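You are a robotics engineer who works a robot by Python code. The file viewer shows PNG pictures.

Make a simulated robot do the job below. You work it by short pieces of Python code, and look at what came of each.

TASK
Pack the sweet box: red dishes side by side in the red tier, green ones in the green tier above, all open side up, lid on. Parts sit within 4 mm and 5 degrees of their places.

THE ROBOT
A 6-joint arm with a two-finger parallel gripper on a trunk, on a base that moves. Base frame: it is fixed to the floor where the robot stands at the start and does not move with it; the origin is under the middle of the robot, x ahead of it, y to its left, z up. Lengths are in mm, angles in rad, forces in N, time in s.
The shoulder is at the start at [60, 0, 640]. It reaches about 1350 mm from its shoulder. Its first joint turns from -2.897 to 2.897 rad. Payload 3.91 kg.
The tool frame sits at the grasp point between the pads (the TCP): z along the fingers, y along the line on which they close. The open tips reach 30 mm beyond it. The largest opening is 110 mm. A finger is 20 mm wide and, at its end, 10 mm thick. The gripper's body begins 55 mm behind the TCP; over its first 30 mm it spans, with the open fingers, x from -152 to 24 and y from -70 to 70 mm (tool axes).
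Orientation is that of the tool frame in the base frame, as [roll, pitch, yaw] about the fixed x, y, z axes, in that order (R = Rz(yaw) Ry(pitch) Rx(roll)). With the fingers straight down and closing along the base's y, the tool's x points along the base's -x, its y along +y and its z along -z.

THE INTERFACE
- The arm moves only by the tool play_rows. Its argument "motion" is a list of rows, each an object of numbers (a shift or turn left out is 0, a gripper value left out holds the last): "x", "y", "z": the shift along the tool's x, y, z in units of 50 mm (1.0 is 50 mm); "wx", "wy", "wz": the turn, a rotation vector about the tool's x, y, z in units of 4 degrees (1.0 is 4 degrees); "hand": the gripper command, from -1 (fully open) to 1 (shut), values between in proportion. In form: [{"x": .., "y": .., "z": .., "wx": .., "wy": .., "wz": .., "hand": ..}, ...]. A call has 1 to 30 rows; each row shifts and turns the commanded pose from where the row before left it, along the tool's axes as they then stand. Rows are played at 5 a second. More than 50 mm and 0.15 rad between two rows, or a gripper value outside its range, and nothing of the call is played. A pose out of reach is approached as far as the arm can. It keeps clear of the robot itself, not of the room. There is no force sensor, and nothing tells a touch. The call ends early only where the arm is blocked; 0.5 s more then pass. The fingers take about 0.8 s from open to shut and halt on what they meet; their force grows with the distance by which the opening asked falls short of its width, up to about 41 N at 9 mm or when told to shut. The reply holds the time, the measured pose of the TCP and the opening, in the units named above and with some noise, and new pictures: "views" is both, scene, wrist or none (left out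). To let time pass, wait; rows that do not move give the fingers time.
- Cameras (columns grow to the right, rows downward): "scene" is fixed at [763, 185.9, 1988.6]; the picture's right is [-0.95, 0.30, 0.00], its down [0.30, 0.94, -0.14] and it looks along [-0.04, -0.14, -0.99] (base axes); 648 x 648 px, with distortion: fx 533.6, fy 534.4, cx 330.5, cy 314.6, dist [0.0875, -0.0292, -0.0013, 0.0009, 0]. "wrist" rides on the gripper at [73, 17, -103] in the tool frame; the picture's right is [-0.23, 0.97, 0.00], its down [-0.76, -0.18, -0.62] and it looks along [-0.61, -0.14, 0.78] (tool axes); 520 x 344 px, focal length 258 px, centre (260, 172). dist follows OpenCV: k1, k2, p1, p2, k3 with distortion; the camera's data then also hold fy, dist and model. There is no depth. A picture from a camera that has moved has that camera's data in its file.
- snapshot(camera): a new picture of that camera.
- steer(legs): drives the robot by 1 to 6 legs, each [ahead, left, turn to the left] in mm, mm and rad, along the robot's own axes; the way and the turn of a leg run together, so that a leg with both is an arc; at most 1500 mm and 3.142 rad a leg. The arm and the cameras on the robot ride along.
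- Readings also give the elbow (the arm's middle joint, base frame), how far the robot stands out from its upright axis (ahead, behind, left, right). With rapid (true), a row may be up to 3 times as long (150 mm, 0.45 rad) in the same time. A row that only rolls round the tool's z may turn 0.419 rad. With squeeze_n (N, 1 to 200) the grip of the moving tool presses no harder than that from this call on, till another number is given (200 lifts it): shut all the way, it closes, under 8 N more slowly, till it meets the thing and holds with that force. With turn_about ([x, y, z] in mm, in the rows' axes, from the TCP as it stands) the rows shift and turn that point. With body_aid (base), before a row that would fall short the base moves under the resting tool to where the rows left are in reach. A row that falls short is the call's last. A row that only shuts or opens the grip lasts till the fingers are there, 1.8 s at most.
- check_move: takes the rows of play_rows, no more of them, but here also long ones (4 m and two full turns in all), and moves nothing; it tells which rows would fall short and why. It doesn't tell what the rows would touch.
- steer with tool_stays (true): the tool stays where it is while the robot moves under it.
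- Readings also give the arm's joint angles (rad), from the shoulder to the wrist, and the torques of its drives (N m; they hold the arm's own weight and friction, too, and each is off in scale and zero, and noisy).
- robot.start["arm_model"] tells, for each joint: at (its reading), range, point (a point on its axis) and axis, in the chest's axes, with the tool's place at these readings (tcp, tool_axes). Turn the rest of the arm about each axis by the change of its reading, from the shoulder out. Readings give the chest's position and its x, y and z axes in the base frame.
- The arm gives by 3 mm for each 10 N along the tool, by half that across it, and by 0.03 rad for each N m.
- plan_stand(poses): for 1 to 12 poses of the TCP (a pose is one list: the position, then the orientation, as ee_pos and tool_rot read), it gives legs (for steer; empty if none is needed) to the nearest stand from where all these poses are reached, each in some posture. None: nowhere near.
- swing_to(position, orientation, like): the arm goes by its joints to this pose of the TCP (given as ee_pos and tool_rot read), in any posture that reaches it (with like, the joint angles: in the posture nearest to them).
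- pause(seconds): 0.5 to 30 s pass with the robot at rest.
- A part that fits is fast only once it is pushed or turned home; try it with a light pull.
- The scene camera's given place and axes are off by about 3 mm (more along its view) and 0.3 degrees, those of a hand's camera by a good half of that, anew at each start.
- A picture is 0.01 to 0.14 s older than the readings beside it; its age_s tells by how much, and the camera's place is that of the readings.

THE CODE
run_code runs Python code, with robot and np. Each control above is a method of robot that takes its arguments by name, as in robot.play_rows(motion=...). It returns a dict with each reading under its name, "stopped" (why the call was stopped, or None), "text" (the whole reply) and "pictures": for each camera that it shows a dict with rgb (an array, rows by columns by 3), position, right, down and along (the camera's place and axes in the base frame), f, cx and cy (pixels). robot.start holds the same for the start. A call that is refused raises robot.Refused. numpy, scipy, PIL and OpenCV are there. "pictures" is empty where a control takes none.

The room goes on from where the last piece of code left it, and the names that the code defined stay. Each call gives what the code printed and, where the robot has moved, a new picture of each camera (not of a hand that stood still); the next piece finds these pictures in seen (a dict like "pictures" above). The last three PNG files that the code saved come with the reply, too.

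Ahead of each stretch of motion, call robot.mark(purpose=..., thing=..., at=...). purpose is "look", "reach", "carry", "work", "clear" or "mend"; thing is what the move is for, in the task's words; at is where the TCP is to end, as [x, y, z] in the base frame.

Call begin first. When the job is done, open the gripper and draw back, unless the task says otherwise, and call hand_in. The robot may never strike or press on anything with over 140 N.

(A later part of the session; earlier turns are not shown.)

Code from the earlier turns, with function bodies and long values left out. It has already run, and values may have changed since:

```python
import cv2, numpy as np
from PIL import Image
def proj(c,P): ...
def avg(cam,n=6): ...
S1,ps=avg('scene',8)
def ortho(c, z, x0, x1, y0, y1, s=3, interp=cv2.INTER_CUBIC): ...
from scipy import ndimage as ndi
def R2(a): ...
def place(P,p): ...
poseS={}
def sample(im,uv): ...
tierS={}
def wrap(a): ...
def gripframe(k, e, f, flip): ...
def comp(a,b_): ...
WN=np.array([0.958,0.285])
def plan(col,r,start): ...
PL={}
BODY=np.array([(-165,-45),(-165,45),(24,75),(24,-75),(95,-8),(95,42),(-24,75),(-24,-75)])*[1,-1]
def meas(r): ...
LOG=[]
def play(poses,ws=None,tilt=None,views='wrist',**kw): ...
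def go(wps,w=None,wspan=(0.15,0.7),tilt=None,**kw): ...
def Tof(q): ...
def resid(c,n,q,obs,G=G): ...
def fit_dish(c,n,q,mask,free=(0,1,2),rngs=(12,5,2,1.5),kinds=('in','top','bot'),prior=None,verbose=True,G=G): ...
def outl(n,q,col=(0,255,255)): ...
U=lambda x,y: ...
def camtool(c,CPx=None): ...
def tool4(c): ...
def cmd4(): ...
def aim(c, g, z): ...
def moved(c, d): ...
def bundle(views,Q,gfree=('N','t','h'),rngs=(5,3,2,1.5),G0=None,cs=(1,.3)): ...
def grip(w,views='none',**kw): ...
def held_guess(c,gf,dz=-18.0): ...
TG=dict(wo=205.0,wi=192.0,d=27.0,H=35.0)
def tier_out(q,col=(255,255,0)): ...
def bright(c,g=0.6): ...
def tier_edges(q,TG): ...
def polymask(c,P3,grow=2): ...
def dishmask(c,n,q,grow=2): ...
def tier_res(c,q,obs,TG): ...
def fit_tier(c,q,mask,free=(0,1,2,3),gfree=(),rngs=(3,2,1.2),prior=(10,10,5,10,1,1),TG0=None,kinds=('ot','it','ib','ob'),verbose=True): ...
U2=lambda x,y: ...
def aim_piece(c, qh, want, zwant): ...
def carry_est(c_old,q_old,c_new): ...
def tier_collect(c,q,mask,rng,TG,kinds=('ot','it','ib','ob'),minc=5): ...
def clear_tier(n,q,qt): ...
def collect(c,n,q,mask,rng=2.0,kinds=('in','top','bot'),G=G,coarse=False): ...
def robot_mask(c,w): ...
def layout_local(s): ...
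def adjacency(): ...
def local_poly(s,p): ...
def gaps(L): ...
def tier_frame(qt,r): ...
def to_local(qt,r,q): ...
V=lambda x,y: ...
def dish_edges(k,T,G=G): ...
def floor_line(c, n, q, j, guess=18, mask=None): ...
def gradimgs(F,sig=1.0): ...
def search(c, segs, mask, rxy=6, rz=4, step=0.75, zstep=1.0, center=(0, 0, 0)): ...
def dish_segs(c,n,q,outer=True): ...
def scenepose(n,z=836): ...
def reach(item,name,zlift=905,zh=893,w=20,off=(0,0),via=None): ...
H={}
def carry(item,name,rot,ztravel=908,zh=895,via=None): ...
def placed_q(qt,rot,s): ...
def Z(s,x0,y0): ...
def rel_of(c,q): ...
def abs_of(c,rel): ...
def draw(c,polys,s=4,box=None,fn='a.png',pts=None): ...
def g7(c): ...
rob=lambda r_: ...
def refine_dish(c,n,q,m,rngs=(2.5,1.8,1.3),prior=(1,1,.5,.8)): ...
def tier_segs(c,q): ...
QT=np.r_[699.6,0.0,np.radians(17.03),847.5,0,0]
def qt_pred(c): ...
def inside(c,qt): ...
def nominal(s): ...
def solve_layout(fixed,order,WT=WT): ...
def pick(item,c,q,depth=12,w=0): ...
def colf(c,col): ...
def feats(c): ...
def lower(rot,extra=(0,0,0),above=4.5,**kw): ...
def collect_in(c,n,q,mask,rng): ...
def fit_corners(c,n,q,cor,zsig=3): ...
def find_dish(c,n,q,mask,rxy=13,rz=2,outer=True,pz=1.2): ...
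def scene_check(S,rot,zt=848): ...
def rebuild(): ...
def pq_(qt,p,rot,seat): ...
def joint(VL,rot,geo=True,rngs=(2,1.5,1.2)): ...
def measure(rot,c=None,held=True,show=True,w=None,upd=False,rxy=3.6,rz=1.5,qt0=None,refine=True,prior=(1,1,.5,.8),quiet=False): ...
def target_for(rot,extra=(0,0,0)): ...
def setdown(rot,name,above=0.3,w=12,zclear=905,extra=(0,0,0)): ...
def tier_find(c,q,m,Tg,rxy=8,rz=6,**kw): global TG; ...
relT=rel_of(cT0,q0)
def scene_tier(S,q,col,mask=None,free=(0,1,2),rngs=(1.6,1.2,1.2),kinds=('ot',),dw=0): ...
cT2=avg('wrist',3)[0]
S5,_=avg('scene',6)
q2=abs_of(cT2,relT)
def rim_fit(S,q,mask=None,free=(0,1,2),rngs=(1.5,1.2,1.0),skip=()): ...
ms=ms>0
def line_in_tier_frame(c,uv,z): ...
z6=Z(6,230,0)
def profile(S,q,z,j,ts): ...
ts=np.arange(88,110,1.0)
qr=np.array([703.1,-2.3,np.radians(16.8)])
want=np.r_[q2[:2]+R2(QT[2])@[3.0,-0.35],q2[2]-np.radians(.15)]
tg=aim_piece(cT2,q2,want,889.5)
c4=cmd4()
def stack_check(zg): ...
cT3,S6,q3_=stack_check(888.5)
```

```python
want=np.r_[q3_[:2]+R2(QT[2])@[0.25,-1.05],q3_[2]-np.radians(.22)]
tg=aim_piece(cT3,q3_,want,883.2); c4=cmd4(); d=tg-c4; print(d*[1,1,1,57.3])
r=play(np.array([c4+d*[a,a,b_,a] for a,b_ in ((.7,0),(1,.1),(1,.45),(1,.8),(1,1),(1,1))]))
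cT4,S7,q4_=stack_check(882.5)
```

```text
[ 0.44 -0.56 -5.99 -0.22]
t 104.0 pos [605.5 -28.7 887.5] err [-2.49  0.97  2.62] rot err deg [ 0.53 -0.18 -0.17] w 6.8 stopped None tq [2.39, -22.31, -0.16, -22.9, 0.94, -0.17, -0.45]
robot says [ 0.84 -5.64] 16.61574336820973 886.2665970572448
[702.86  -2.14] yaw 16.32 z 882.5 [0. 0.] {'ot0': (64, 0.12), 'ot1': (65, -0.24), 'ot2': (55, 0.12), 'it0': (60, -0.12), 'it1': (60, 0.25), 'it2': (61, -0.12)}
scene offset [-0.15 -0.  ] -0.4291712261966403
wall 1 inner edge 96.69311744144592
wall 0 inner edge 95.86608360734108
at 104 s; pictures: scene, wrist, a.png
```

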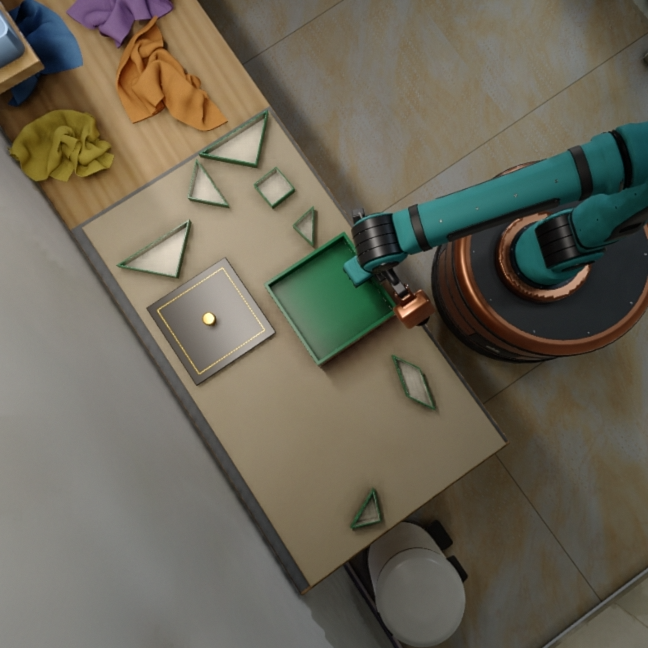

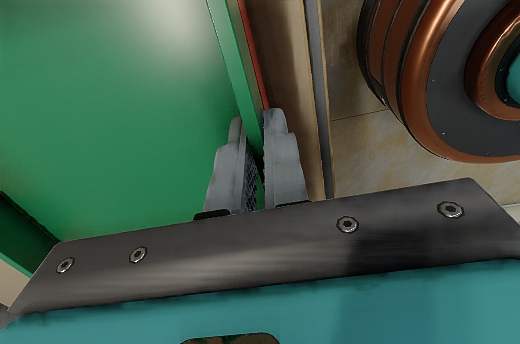

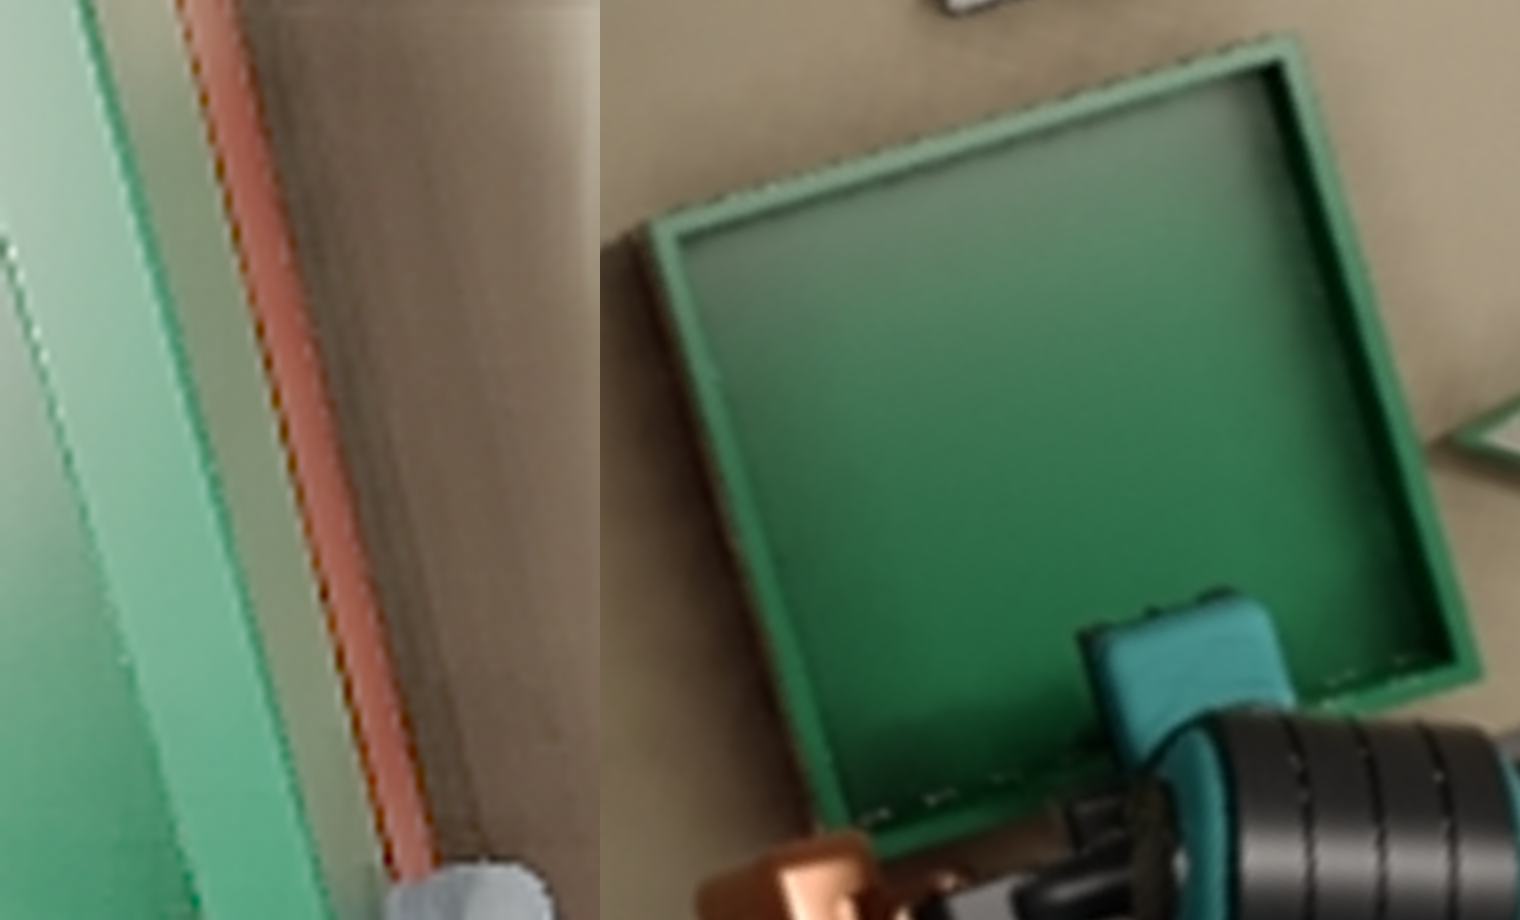

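```python
robot.mark(purpose='work',thing='green tier',at=[605.5,-28.7,885.5])
c4=cmd4(); d=np.array([0,0,-2.5,np.radians(.15)])
r=play(np.array([c4+d*a for a in (.4,.8,1,1)]))
cT5,S8,q5_=stack_check(882.5)
def table_span(cc_):
    out=[]
    for row in (20,60,100):
        g_=cc_['rgb'][row-2:row+3].astype(float); ch=(g_[...,0]-g_[...,2]); res_=[]
        for k in range(5):
            seg=ndi.gaussian_filter1d(ch[k],.7,order=1); 
            lo=int(240+row*.23); i1=lo+np.argmin(seg[lo:lo+12]); lo=int(292+row*.13); i2=lo+np.argmin(seg[lo:lo+14])
            sub=lambda i:i+.5*(seg[i-1]-seg[i+1])/(seg[i-1]-2*seg[i]+seg[i+1]); res_.append((sub(i1),sub(i2)))
        a=np.mean(res_,0); P=line_in_tier_frame(cc_,[(a[0],row),(a[1],row)],811.5); out.append((P[0,0]-P[1,0])/(cc_['position'][2]-811.5))
    return np.mean(out)
for cc_ in (cT2,cT3,cT4,cT5): print(cc_['position'][2],table_span(cc_),table_span(cT3)/table_span(cc_)*(cT3['position'][2]-811.5)+811.5)
```

```text
t 104.9 pos [606.2 -29.7 885.1] err [-1.79 -0.03  2.72] rot err deg [ 0.03 -0.09 -0.03] w 6.8 stopped None tq [0.77, -20.06, -0.41, -22.41, 1.14, -1.05, -0.09]
robot says [ 1.28 -4.33] 16.85533323268054 882.1416135594671
[702.89  -1.89] yaw 16.55 z 882.5 [0. 0.] {'ot0': (63, 0.13), 'ot1': (65, -0.25), 'ot2': (52, 0.12), 'it0': (60, -0.11), 'it1': (61, 0.25), 'it2': (61, -0.26)}
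scene offset [-0.04  0.23] -0.20281177398932826
wall 1 inner edge 96.75198712377244
wall 0 inner edge 95.6370062367895
998.9 0.1757784734748832 1000.1519464526143
994.4 0.18130645798527034 994.4
991.1 0.18705736839095044 988.7769041431154
987.7000000000002 0.18850802432225885 987.4126768461406
at 105 s; pictures: scene, wrist, a.png
```

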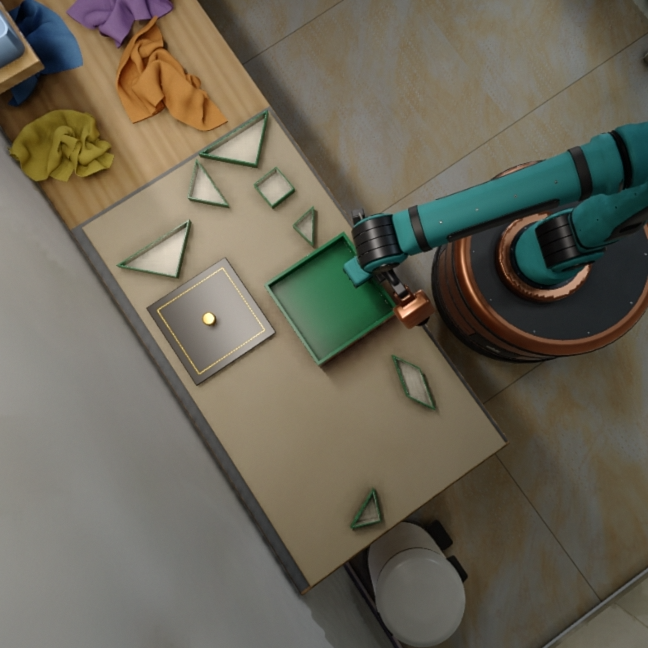

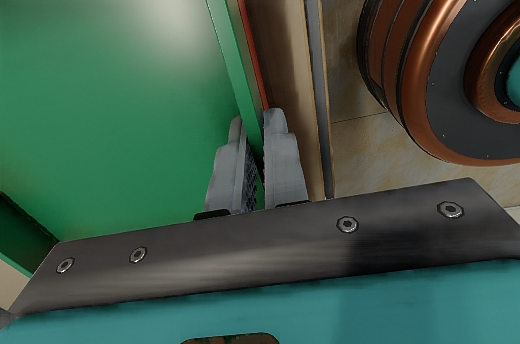

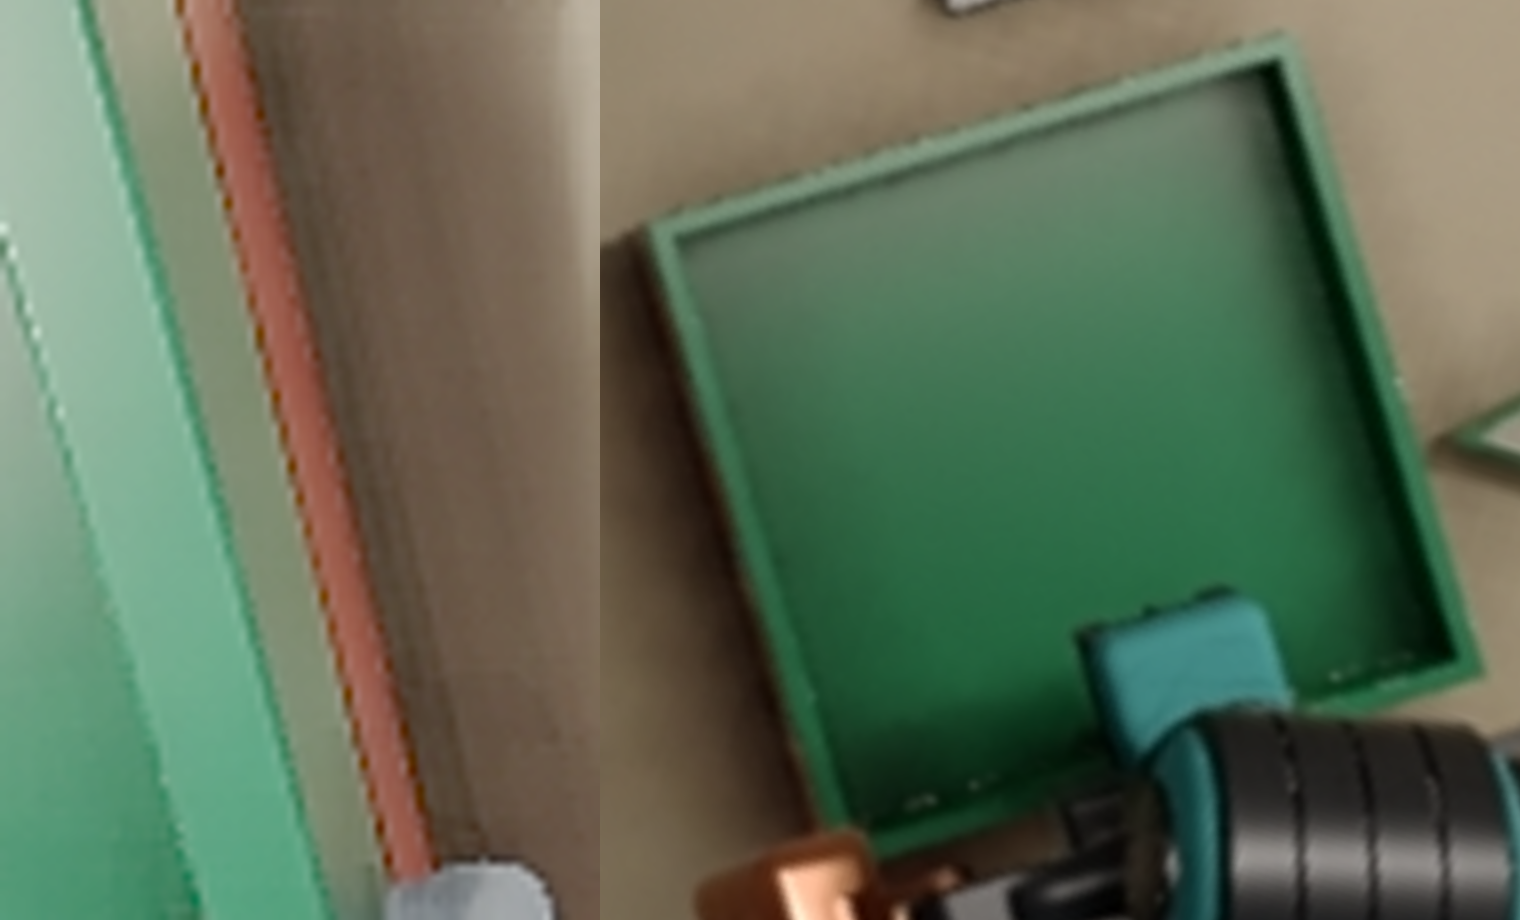

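```python
robot.mark(purpose='clear',thing='green tier',at=[605.5,-28.7,935.0])
r=grip(18,views='wrist')
cT6,S9,_=stack_check(882.5)
tierS['red'][:3]=[700,0,np.radians(17)]
for rr in range(4):
    b_=plan('g',rr,np.array([605,-28,np.radians(287)])); PL['g',rr]=b_
    if b_:
        print('g',rr,round(b_[0],1))
        for s,n,e,f,sym,flip,a,bb in b_[2]: print('   ',s,n,e,f,sym,flip,a[:2].round(),round(np.degrees(a[2])),bb[:2].round(),round(np.degrees(bb[2])),round((place(BODY,a)@WN).max()))
```

```text
t 106.1 pos [605.7 -28.4 884.2] err [-2.29  1.27  1.82] rot err deg [ 0.03 -0.09 -0.03] w 17.8 stopped None tq [3.09, -21.61, -0.53, -20.61, 0.66, -0.02, -0.36]
robot says [ 1.3  -1.89] 16.8765793224598 881.6451703178053
[702.91  -1.9 ] yaw 16.56 z 882.5 [0. 0.] {'ot0': (64, 0.13), 'ot1': (65, -0.25), 'ot2': (49, 0.12), 'it0': (60, -0.12), 'it1': (61, 0.25), 'it2': (61, -0.25)}
scene offset [-0.03  0.22] -0.19043085904738888
wall 1 inner edge 96.778901344108
wall 0 inner edge 95.63152362241789
g 0 160.7
    L1 gL2 2 0.42 0 0 [ 745. -404.] 242 [650.  24.] 152 748
    L2 gL1 2 0.42 0 1 [ 989. -208.] 62 [724.  50.] 242 985
    T2 gT2 2 0.38 0 0 [742. 441.] 266 [755.  50.] 332 937
    P gP 0 0.62 2 0 [564. 230.] 271 [702. -51.] 197 693
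    M gM 0 0.33 0 1 [ 871. -324.] 107 [771. -14.] 62 817
    T1 gT1 1 0.62 0 0 [ 710. -204.] 27 [721. -14.] 152 723
    Q gQ 0 None 0 1 [ 746. -293.] 112 [746.  14.] 152 709
g 1 131.4
    L1 gL2 2 0.42 0 0 [ 745. -404.] 242 [676. -50.] 242 748
    L2 gL1 2 0.42 0 0 [ 989. -208.] 242 [650.  24.] 152 1036
    T2 gT1 2 0.38 0 0 [ 720. -173.] 117 [650.  55.] 62 718
    P gP 0 0.62 2 1 [564. 230.] 91 [751.   2.] 107 685
    M gM 0 0.33 0 1 [ 871. -324.] 107 [714.  71.] 152 817
    T1 gT2 1 0.62 0 0 [767. 463.] 176 [714.  21.] 242 1036
    Q gQ 1 None 3 1 [ 746. -293.] 202 [686.  46.] 242 800
g 2 152.9
    L1 gL2 1 0.58 0 0 [ 818. -382.] 152 [728.  48.] 242 823
    L2 gL1 2 0.42 0 0 [ 989. -208.] 242 [676. -50.] 242 1036
    T2 gT2 2 0.38 0 0 [742. 441.] 266 [645. -50.] 152 937
    M gM 0 0.33 0 1 [ 871. -324.] 107 [629.  14.] 242 817
    P gP 2 0.62 0 1 [608. 209.] 271 [698.  51.] 197 729
    T1 gT1 1 0.62 0 1 [ 710. -204.] 207 [679.  14.] 152 792
    Q gQ 0 None 2 1 [ 746. -293.] 112 [654. -14.] 152 709
g 3 156.4
    L1 gL2 2 0.42 0 0 [ 745. -404.] 242 [724.  50.] 62 748
    L2 gL1 2 0.42 0 1 [ 989. -208.] 62 [750. -24.] 152 985
    T2 gT2 2 0.38 0 0 [742. 441.] 266 [750. -55.] 242 937
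    P gP 2 0.62 0 1 [608. 209.] 271 [649.  -2.] 287 729
    M gM 0 0.33 0 0 [ 871. -324.] 287 [686. -71.] 152 817
    T1 gT1 1 0.62 0 1 [ 710. -204.] 207 [686. -21.] 242 792
    Q gQ 1 None 1 1 [ 746. -293.] 202 [714. -46.] 242 800
at 106 s; pictures: scene, wrist, a.png
```

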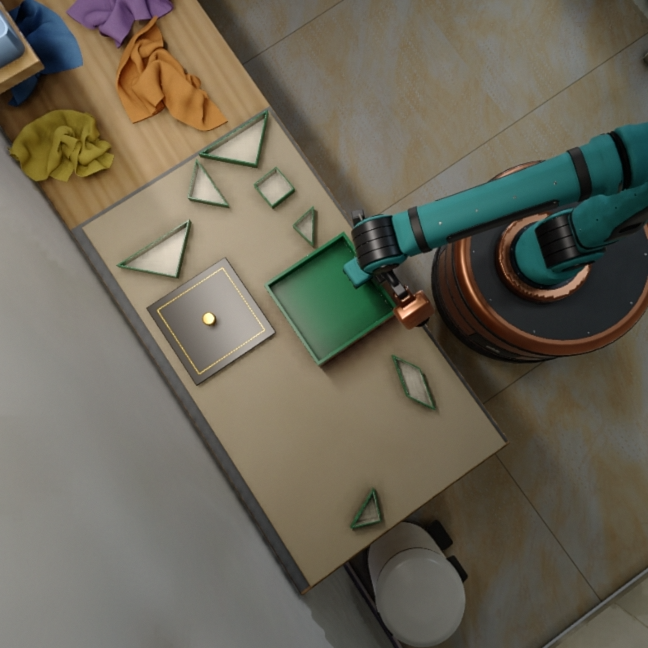

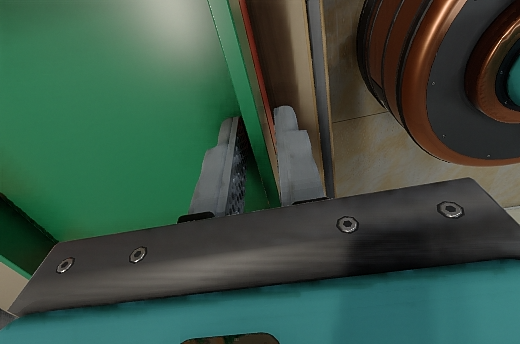

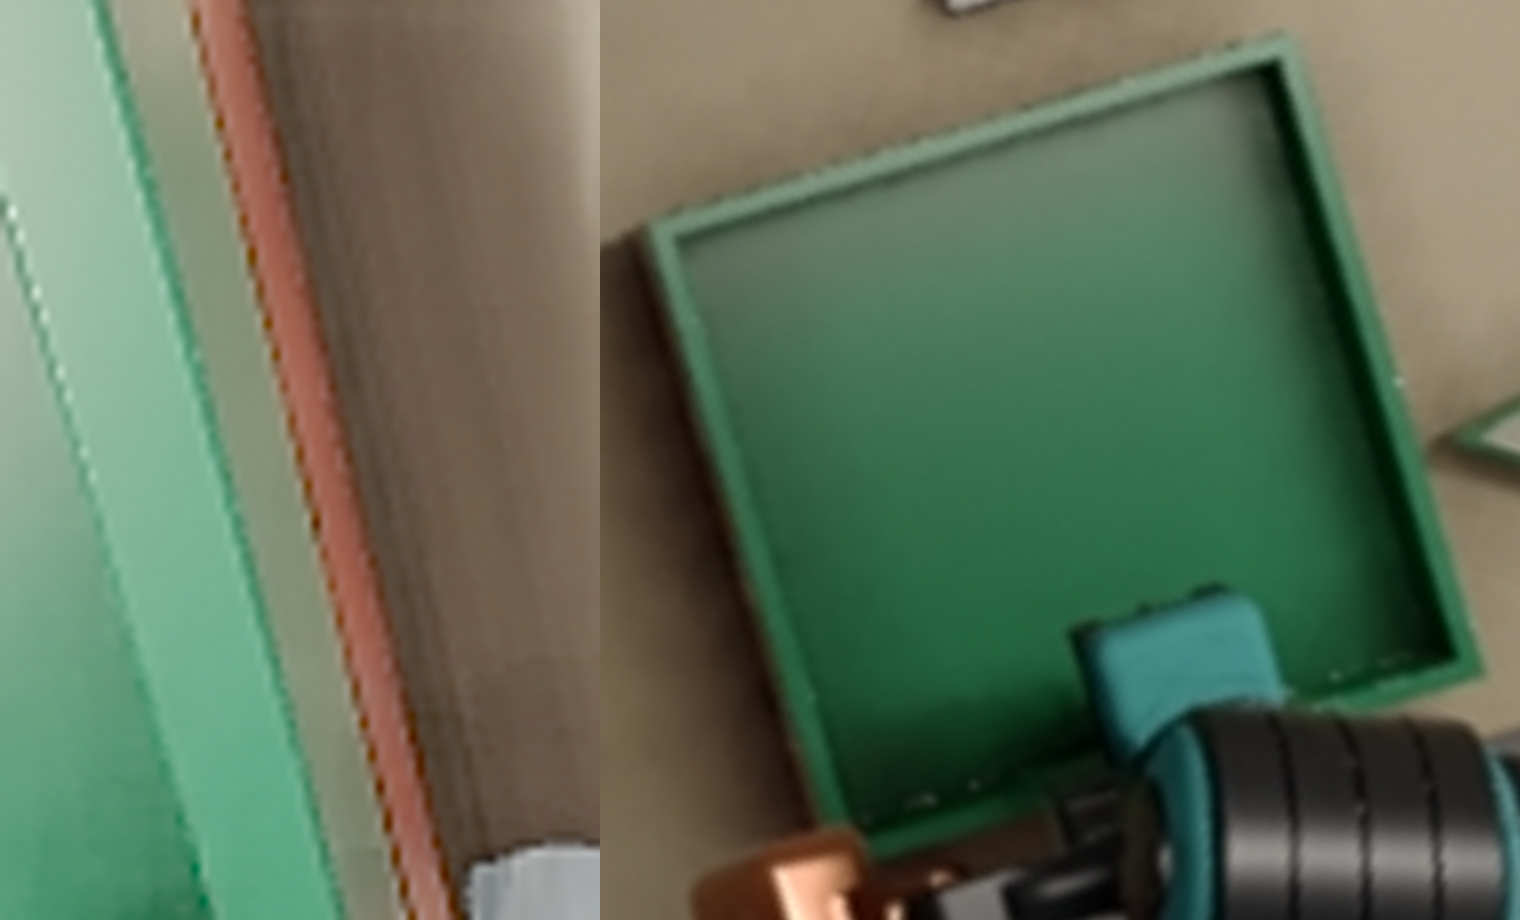

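```python
GP=PL['g',1][2]; ORD=[x[0] for x in GP]; PLACED={}; VL=[]; TG['col']='g'
QT=np.r_[699.9,0.0,np.radians(16.9),882.5,0,0]
def reach(item,name,zlift=938,zh=891,w=18,off=(0,0),zend=925):
    s,n,e,f,sym,flip,a,bb=item; g=comp(scenepose(n)+[*off,0],gripframe(s[0],e,f,flip)); g[2]=a[2]+wrap(g[2]-a[2]); c4=cmd4()
    robot.mark(purpose='reach',thing=name,at=[float(g[0]),float(g[1]),853.0])
    r=go([(c4[0],c4[1],zlift,c4[3]),(g[0],g[1],zend,g[2]),(g[0],g[1],zh,g[2])],w=w,wspan=(.35,.8),rad=[20,20])
    c=r['pictures']['wrist']; m=robot_mask(c,r['width'])
    q,ob=find_dish(c,n,np.r_[scenepose(n)+[*off,0],836],m,rxy=10); print('vs scene',q[:2]-scenepose(n)[:2],np.degrees(q[2]-poseS[n][2]))
    draw(bright(c,.8),outl(n,q),3,(0,0,520,260),'a.png'); return c,q
c,q=reach(GP[0],'large green triangle dish',w=20,off=(-2,4),zend=915)
```

```text
t 110.1 pos [ 739.1 -395.3  892.6] err [-4.18  0.18  1.6 ] rot err deg [0.12 0.1  0.04] w 19.9 stopped None tq [2.63, -42.97, -0.62, -20.9, 0.7, 0.04, -0.27]
search [-2. -1.  0.] 0.5
gL2 refined by [-0.66 -0.75  0.48  0.36] {0: (107, 0.1), 1: (34, -0.0), 2: (95, 0.1)}
gL2 [ 783.5  -408.14] yaw 17.07 z 836.36
vs scene [-4.66  2.25] 0.48278973274159714
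at 110 s; pictures: scene, wrist, a.png
```

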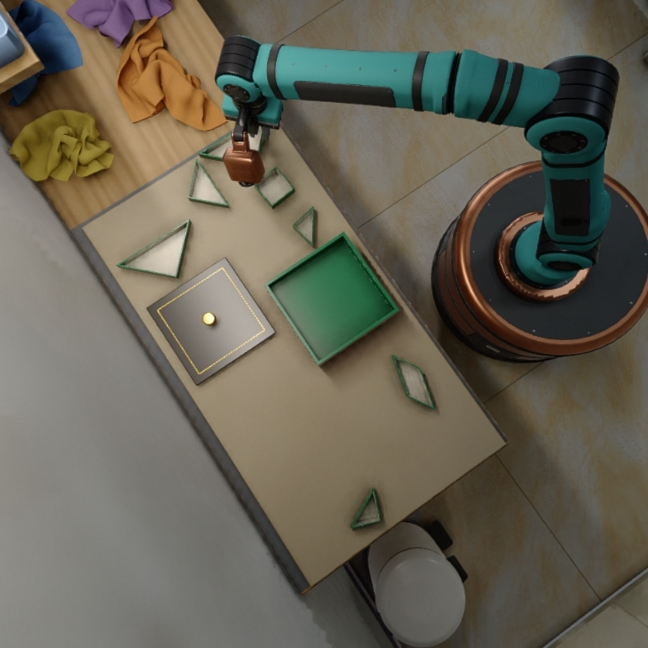

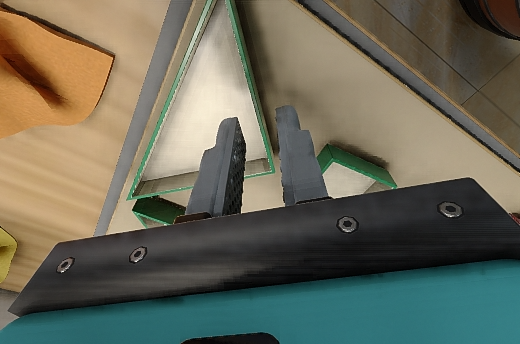

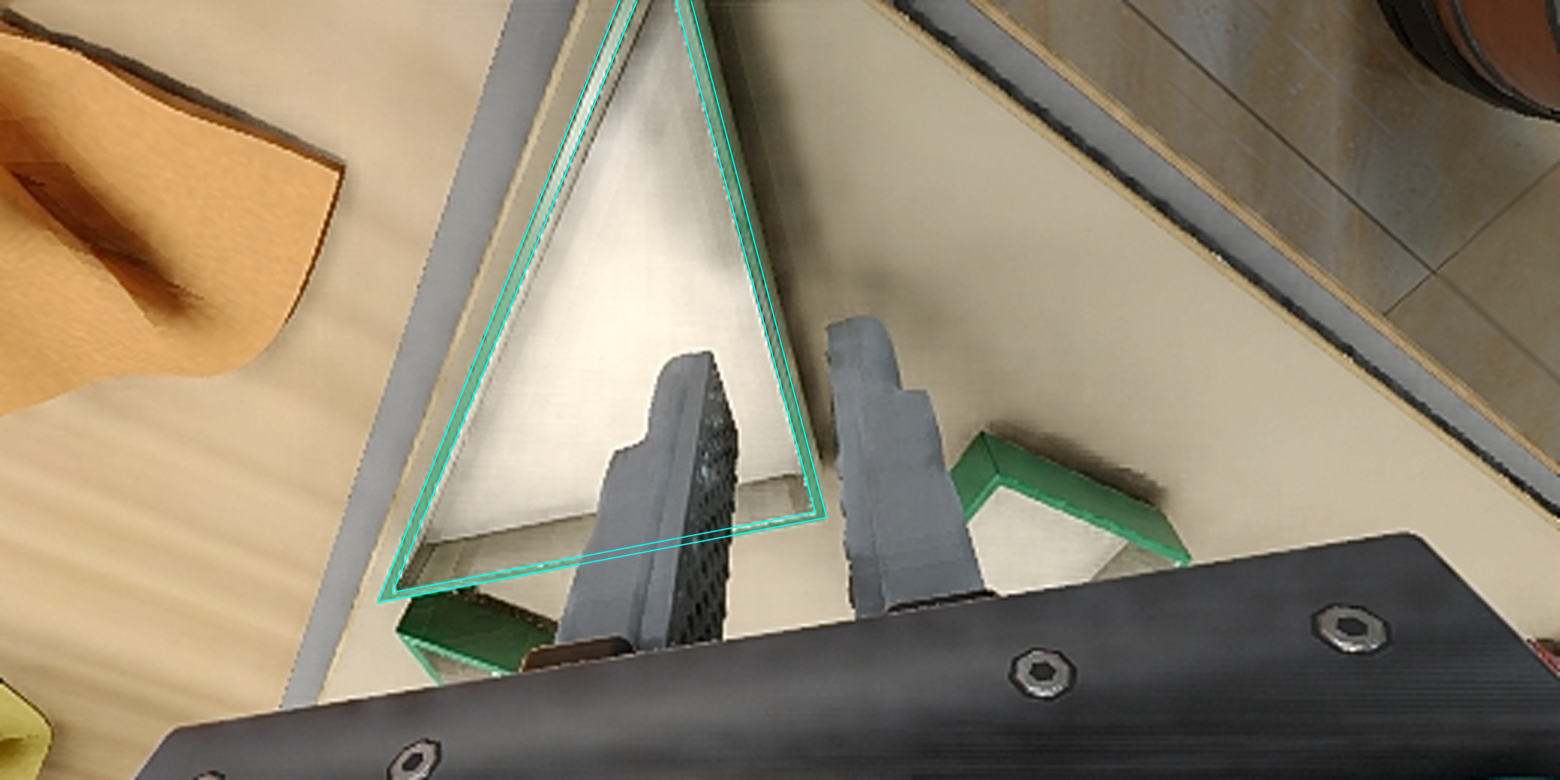

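```python
GP=[list(x) for x in GP]; GP[0][3]=.385; GP[1][3]=.385
r=pick(GP[0],c,q)
r=carry(GP[0],'large green triangle dish',1,ztravel=945,zh=929)
measure(1,rxy=4.2,rz=2.25);
```

```text
corr [  4.45   3.28 -39.97   0.35]
t 111.4 pos [ 745.2 -392.7  853.1] err [-2.54 -0.5   2.07] rot err deg [ 0.12  0.1  -0.31] w 19.9 stopped None tq [3.91, -44.24, -0.42, -20.69, 0.77, 0.0, -0.44]
search [0. 1. 0.] 0.45
gL2 refined by [ 1.8   0.38 -0.01 -2.36] {0: (130, 0.1), 1: (40, -0.1), 2: (108, 0.1)}
gL2 [ 785.3  -406.76] yaw 17.05 z 834.01
pre rel [ -6.05  43.32  -3.92 -18.31] [-6.33 42.9   2.36]
t 112.0 pos [ 743.8 -391.3  852.2] err [-3.94  0.9   1.17] rot err deg [-0.02 -0.16  0.09] w 2.2 stopped None tq [1.97, -44.43, -0.67, -21.71, 0.66, -0.12, -0.42]
t 115.7 pos [675.2 -44.7 930.2] err [-1.88  2.53  1.2 ] rot err deg [ 0.03 -0.06  0.11] w 1.8 stopped None tq [3.19, -26.82, -0.63, -22.18, 0.64, -0.18, -0.34]
gL2 refined by [ 0.3  -0.32  0.05  0.44] {0: (125, 0.1), 1: (44, 0.1), 2: (50, -0.1)}
assembly search [0.6  0.6  0.75] 0.71
tier [698.83  -0.36] yaw 16.73 z 882.63 tilt [ 0.08 -0.02] {'ot0': (130, 0.0), 'ot2': (23, 0.0), 'ot3': (129, 0.7), 'it2': (25, -0.7), 'it3': (82, -0.4), 'ib2': (47, 0.2)}
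off target [2.66 0.71 0.42] above seat 34.9
gaps now  {('L1', 'wall0'): [2.9, 4.3]}
gaps goal {('L1', 'wall0'): [1.0, 1.0]}
at 116 s; pictures: scene, wrist, a.png
```

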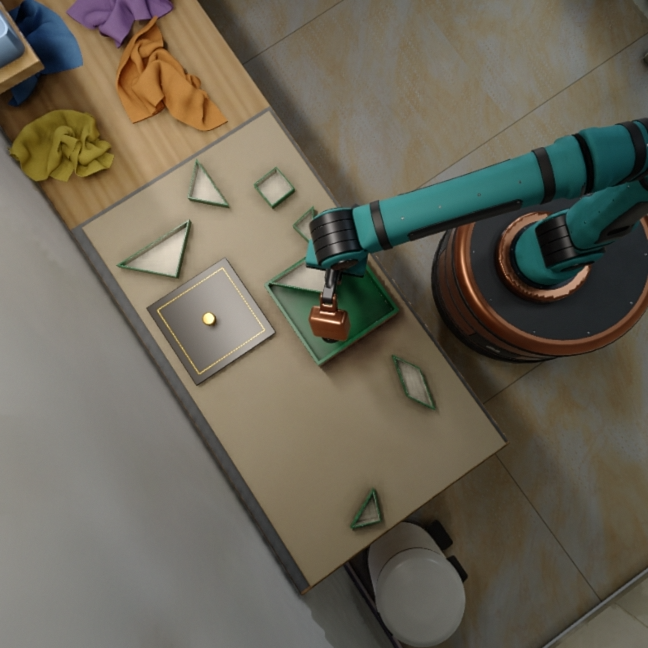

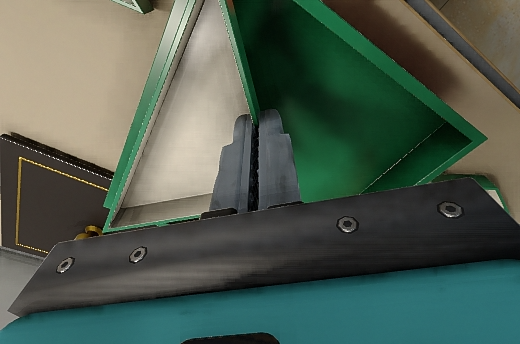

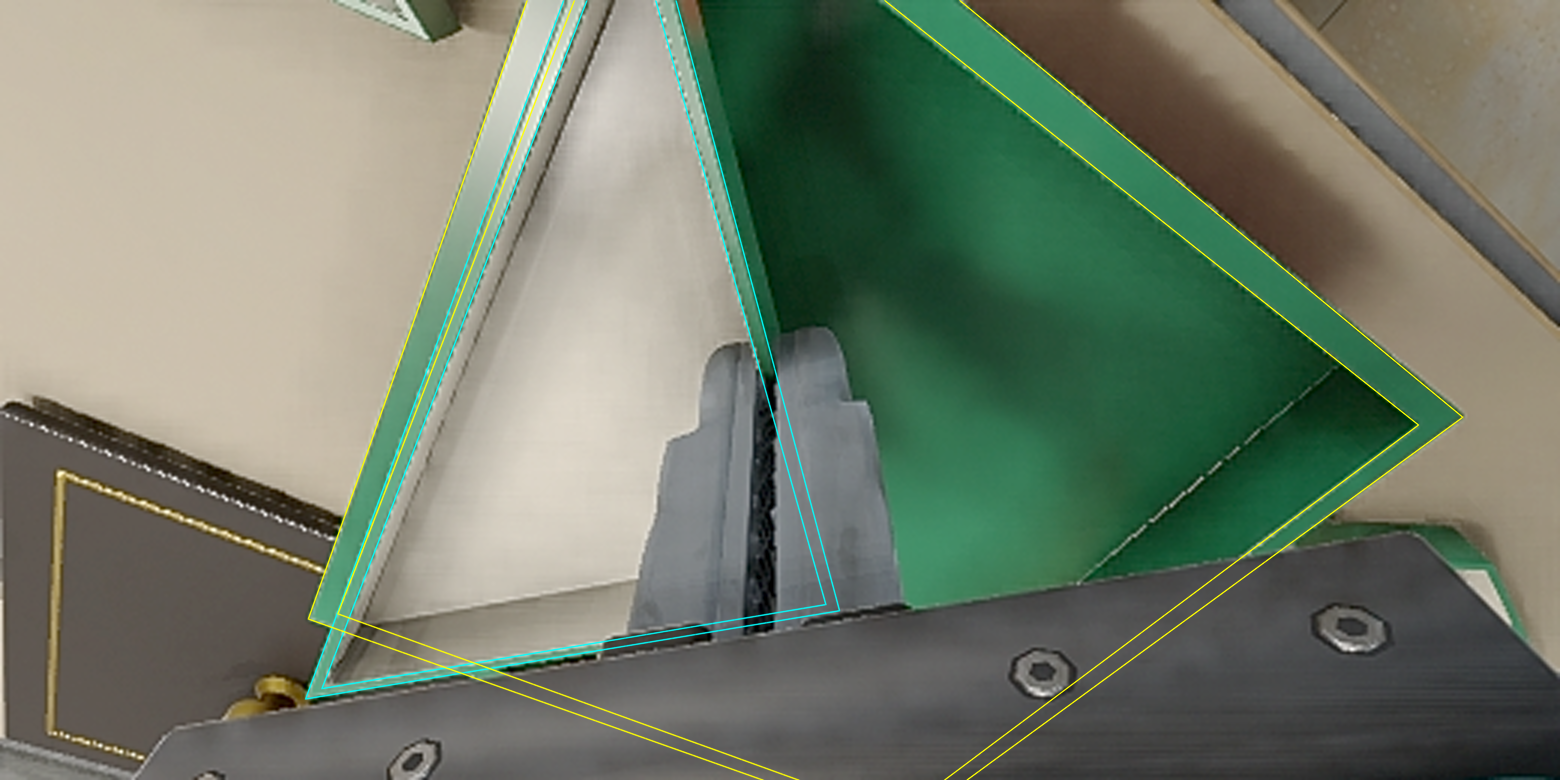

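```python
import inspect
_=lower(1,(1.5,0,0),above=5.5)
```

```text
move [  1.12  -0.61 -29.36  -0.42]
t 116.8 pos [676.1 -46.9 900.9] err [-2.1   0.93  1.26] rot err deg [0.14 0.03 0.07] w 2.2 stopped None tq [2.8, -28.48, -0.67, -20.71, 0.48, 0.14, -0.19]
gL2 refined by [0.83 0.84 0.54 0.01] {0: (134, 0.0), 2: (47, 0.0)}
assembly search [ 1.2  -1.2   0.75] 0.73
tier [699.78  -2.33] yaw 17.00 z 883.59 tilt [ 0.04 -0.05] {'ot0': (137, 0.1), 'ot2': (11, -0.2), 'ot3': (126, 0.8), 'it0': (145, -0.0), 'it2': (7, -1.0), 'it3': (153, -0.5), 'ib2': (26, 0.2)}
off target [ 1.47 -0.02  0.22] above seat 5.2
gaps now  {('L1', 'wall0'): [2.1, 2.8]}
gaps goal {('L1', 'wall0'): [1.0, 1.0]}
at 117 s; pictures: scene, wrist, a.png
```

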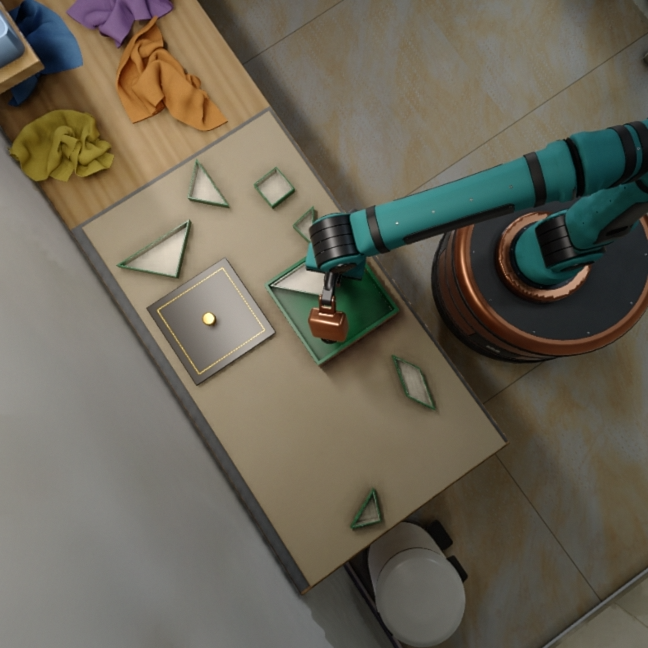

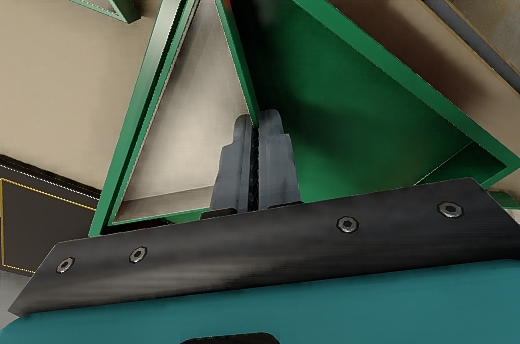

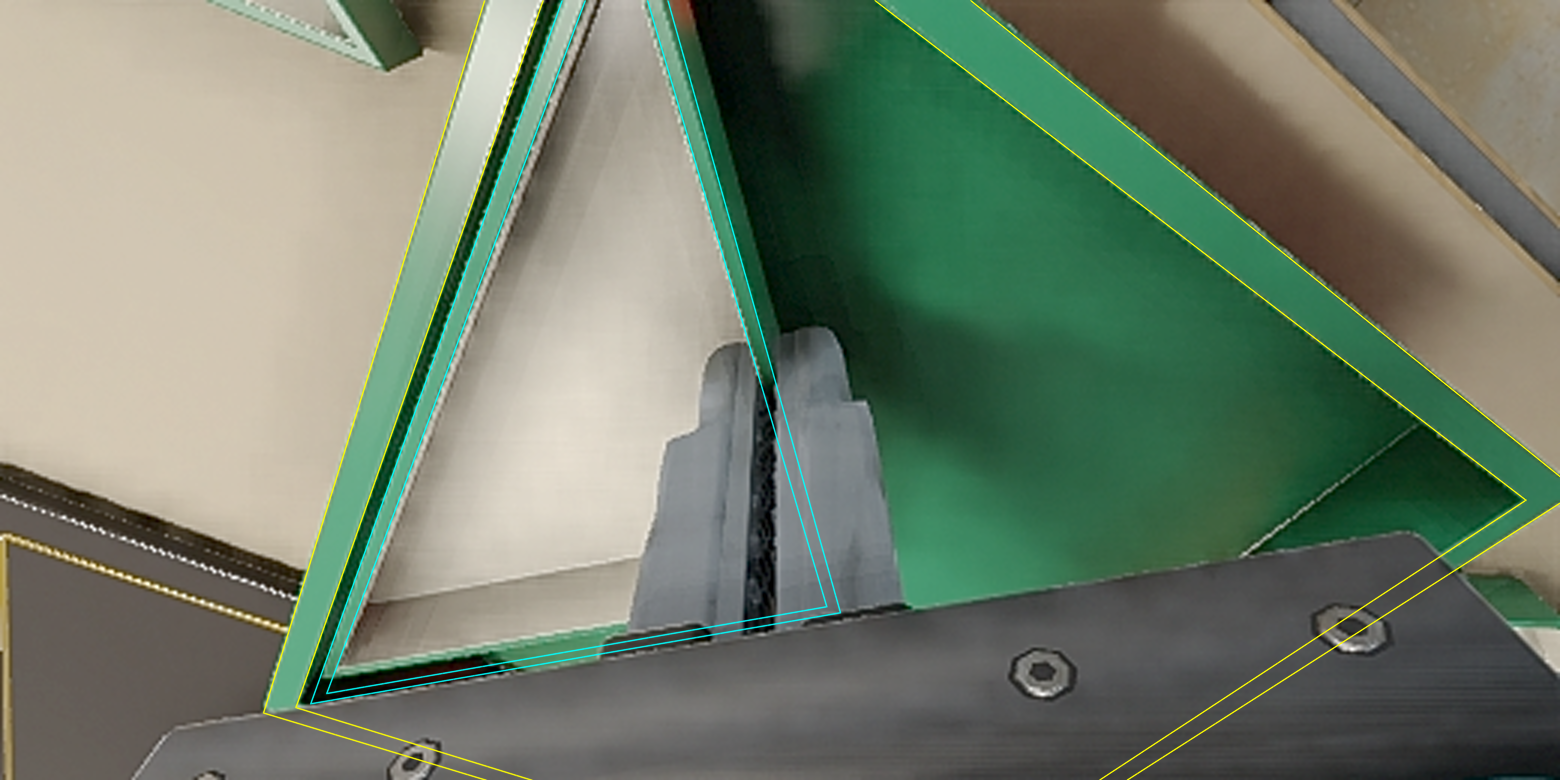

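```python
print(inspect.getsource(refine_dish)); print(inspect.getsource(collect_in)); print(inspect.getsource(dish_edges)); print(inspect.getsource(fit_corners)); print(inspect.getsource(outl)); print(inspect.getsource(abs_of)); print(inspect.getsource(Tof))
print(H['qh'],H['rel'],H['qt'])
print(type(LOG),len(LOG), [k for k in LOG[-1].keys()] if isinstance(LOG[-1],dict) else type(LOG[-1]))
c=H['c']; draw(bright(c,.65),[],5,(60,120,330,260),'b.png')
```

```text
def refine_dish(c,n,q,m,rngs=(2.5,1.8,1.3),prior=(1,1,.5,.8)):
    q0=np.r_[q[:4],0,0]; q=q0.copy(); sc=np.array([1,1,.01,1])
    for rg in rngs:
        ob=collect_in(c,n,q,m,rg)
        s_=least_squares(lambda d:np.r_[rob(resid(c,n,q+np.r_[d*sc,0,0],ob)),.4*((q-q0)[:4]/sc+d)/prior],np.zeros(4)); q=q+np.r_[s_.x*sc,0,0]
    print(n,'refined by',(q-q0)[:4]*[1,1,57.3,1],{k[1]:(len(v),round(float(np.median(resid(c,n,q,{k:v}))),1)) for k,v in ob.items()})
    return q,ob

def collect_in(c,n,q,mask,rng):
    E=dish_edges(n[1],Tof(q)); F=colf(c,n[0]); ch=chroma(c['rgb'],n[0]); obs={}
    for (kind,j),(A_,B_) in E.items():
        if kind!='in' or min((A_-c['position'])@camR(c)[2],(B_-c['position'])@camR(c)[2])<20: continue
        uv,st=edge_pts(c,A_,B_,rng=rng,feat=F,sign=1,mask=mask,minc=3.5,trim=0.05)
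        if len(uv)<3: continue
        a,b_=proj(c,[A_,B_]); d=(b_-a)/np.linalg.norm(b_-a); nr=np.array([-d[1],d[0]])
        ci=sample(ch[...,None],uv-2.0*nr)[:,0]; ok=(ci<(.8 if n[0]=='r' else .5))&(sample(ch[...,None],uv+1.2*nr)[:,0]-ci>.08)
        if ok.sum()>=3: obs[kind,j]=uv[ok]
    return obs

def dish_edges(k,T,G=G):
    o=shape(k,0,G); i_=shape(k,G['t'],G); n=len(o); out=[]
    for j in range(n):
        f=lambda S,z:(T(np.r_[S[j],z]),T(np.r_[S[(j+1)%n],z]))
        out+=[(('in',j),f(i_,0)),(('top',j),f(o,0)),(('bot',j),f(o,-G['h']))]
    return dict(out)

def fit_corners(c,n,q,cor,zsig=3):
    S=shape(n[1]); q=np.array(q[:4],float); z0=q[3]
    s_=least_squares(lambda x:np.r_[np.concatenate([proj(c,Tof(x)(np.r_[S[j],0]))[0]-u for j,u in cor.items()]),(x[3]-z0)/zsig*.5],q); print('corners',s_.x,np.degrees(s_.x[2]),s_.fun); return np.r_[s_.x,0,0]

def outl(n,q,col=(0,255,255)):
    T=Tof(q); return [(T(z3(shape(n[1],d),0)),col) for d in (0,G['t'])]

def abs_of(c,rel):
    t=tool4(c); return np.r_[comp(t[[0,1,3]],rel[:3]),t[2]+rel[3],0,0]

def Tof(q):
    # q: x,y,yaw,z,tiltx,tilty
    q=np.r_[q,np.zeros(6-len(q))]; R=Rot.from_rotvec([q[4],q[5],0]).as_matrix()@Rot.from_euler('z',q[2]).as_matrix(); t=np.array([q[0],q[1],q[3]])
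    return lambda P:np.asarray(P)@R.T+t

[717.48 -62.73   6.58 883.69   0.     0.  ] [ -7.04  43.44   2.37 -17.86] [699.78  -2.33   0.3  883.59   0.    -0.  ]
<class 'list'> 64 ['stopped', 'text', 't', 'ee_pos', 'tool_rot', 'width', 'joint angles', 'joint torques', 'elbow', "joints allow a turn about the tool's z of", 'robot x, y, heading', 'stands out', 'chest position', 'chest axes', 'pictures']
at 117 s; pictures: b.png
```

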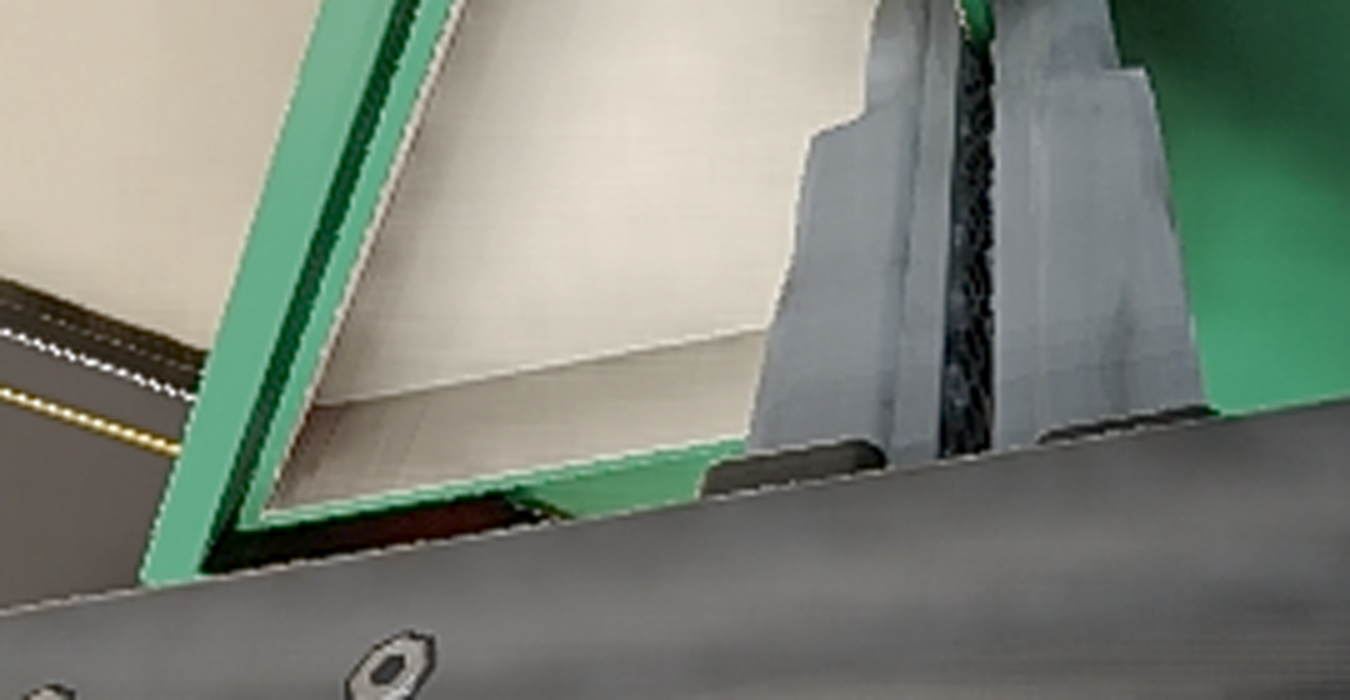

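```python
from PIL import Image
ims=[]
for r in LOG[-6:]:
    print(r['t'],np.round(r['ee_pos'],1),r['width'],list(r['pictures']))
for r in LOG[-6:]:
    if 'wrist' in r['pictures']: ims.append(bright(r['pictures']['wrist'],.65)['rgb'][:260])
ims=ims[-4:]
while len(ims)<4: ims.append(ims[-1]*0)
Image.fromarray(np.vstack([np.hstack(ims[:2]),np.hstack(ims[2:])]).astype(np.uint8)).resize((1560,780),Image.BICUBIC).save('b.png')
print(H['pre'].keys() if isinstance(H['pre'],dict) else type(H['pre']))
```

```text
106.1 [605.7 -28.4 884.2] 17.8 ['wrist']
110.1 [ 739.1 -395.3  892.6] 19.9 ['wrist']
111.4 [ 745.2 -392.7  853.1] 19.9 ['wrist']
112.0 [ 743.8 -391.3  852.2] 2.2 []
115.7 [675.2 -44.7 930.2] 1.8 ['wrist']
116.8 [676.1 -46.9 900.9] 2.2 ['wrist']
dict_keys(['position', 'right', 'down', 'along', 'f', 'cx', 'cy', 'age_s', 'rgb', '_f2'])
at 117 s; pictures: b.png
```

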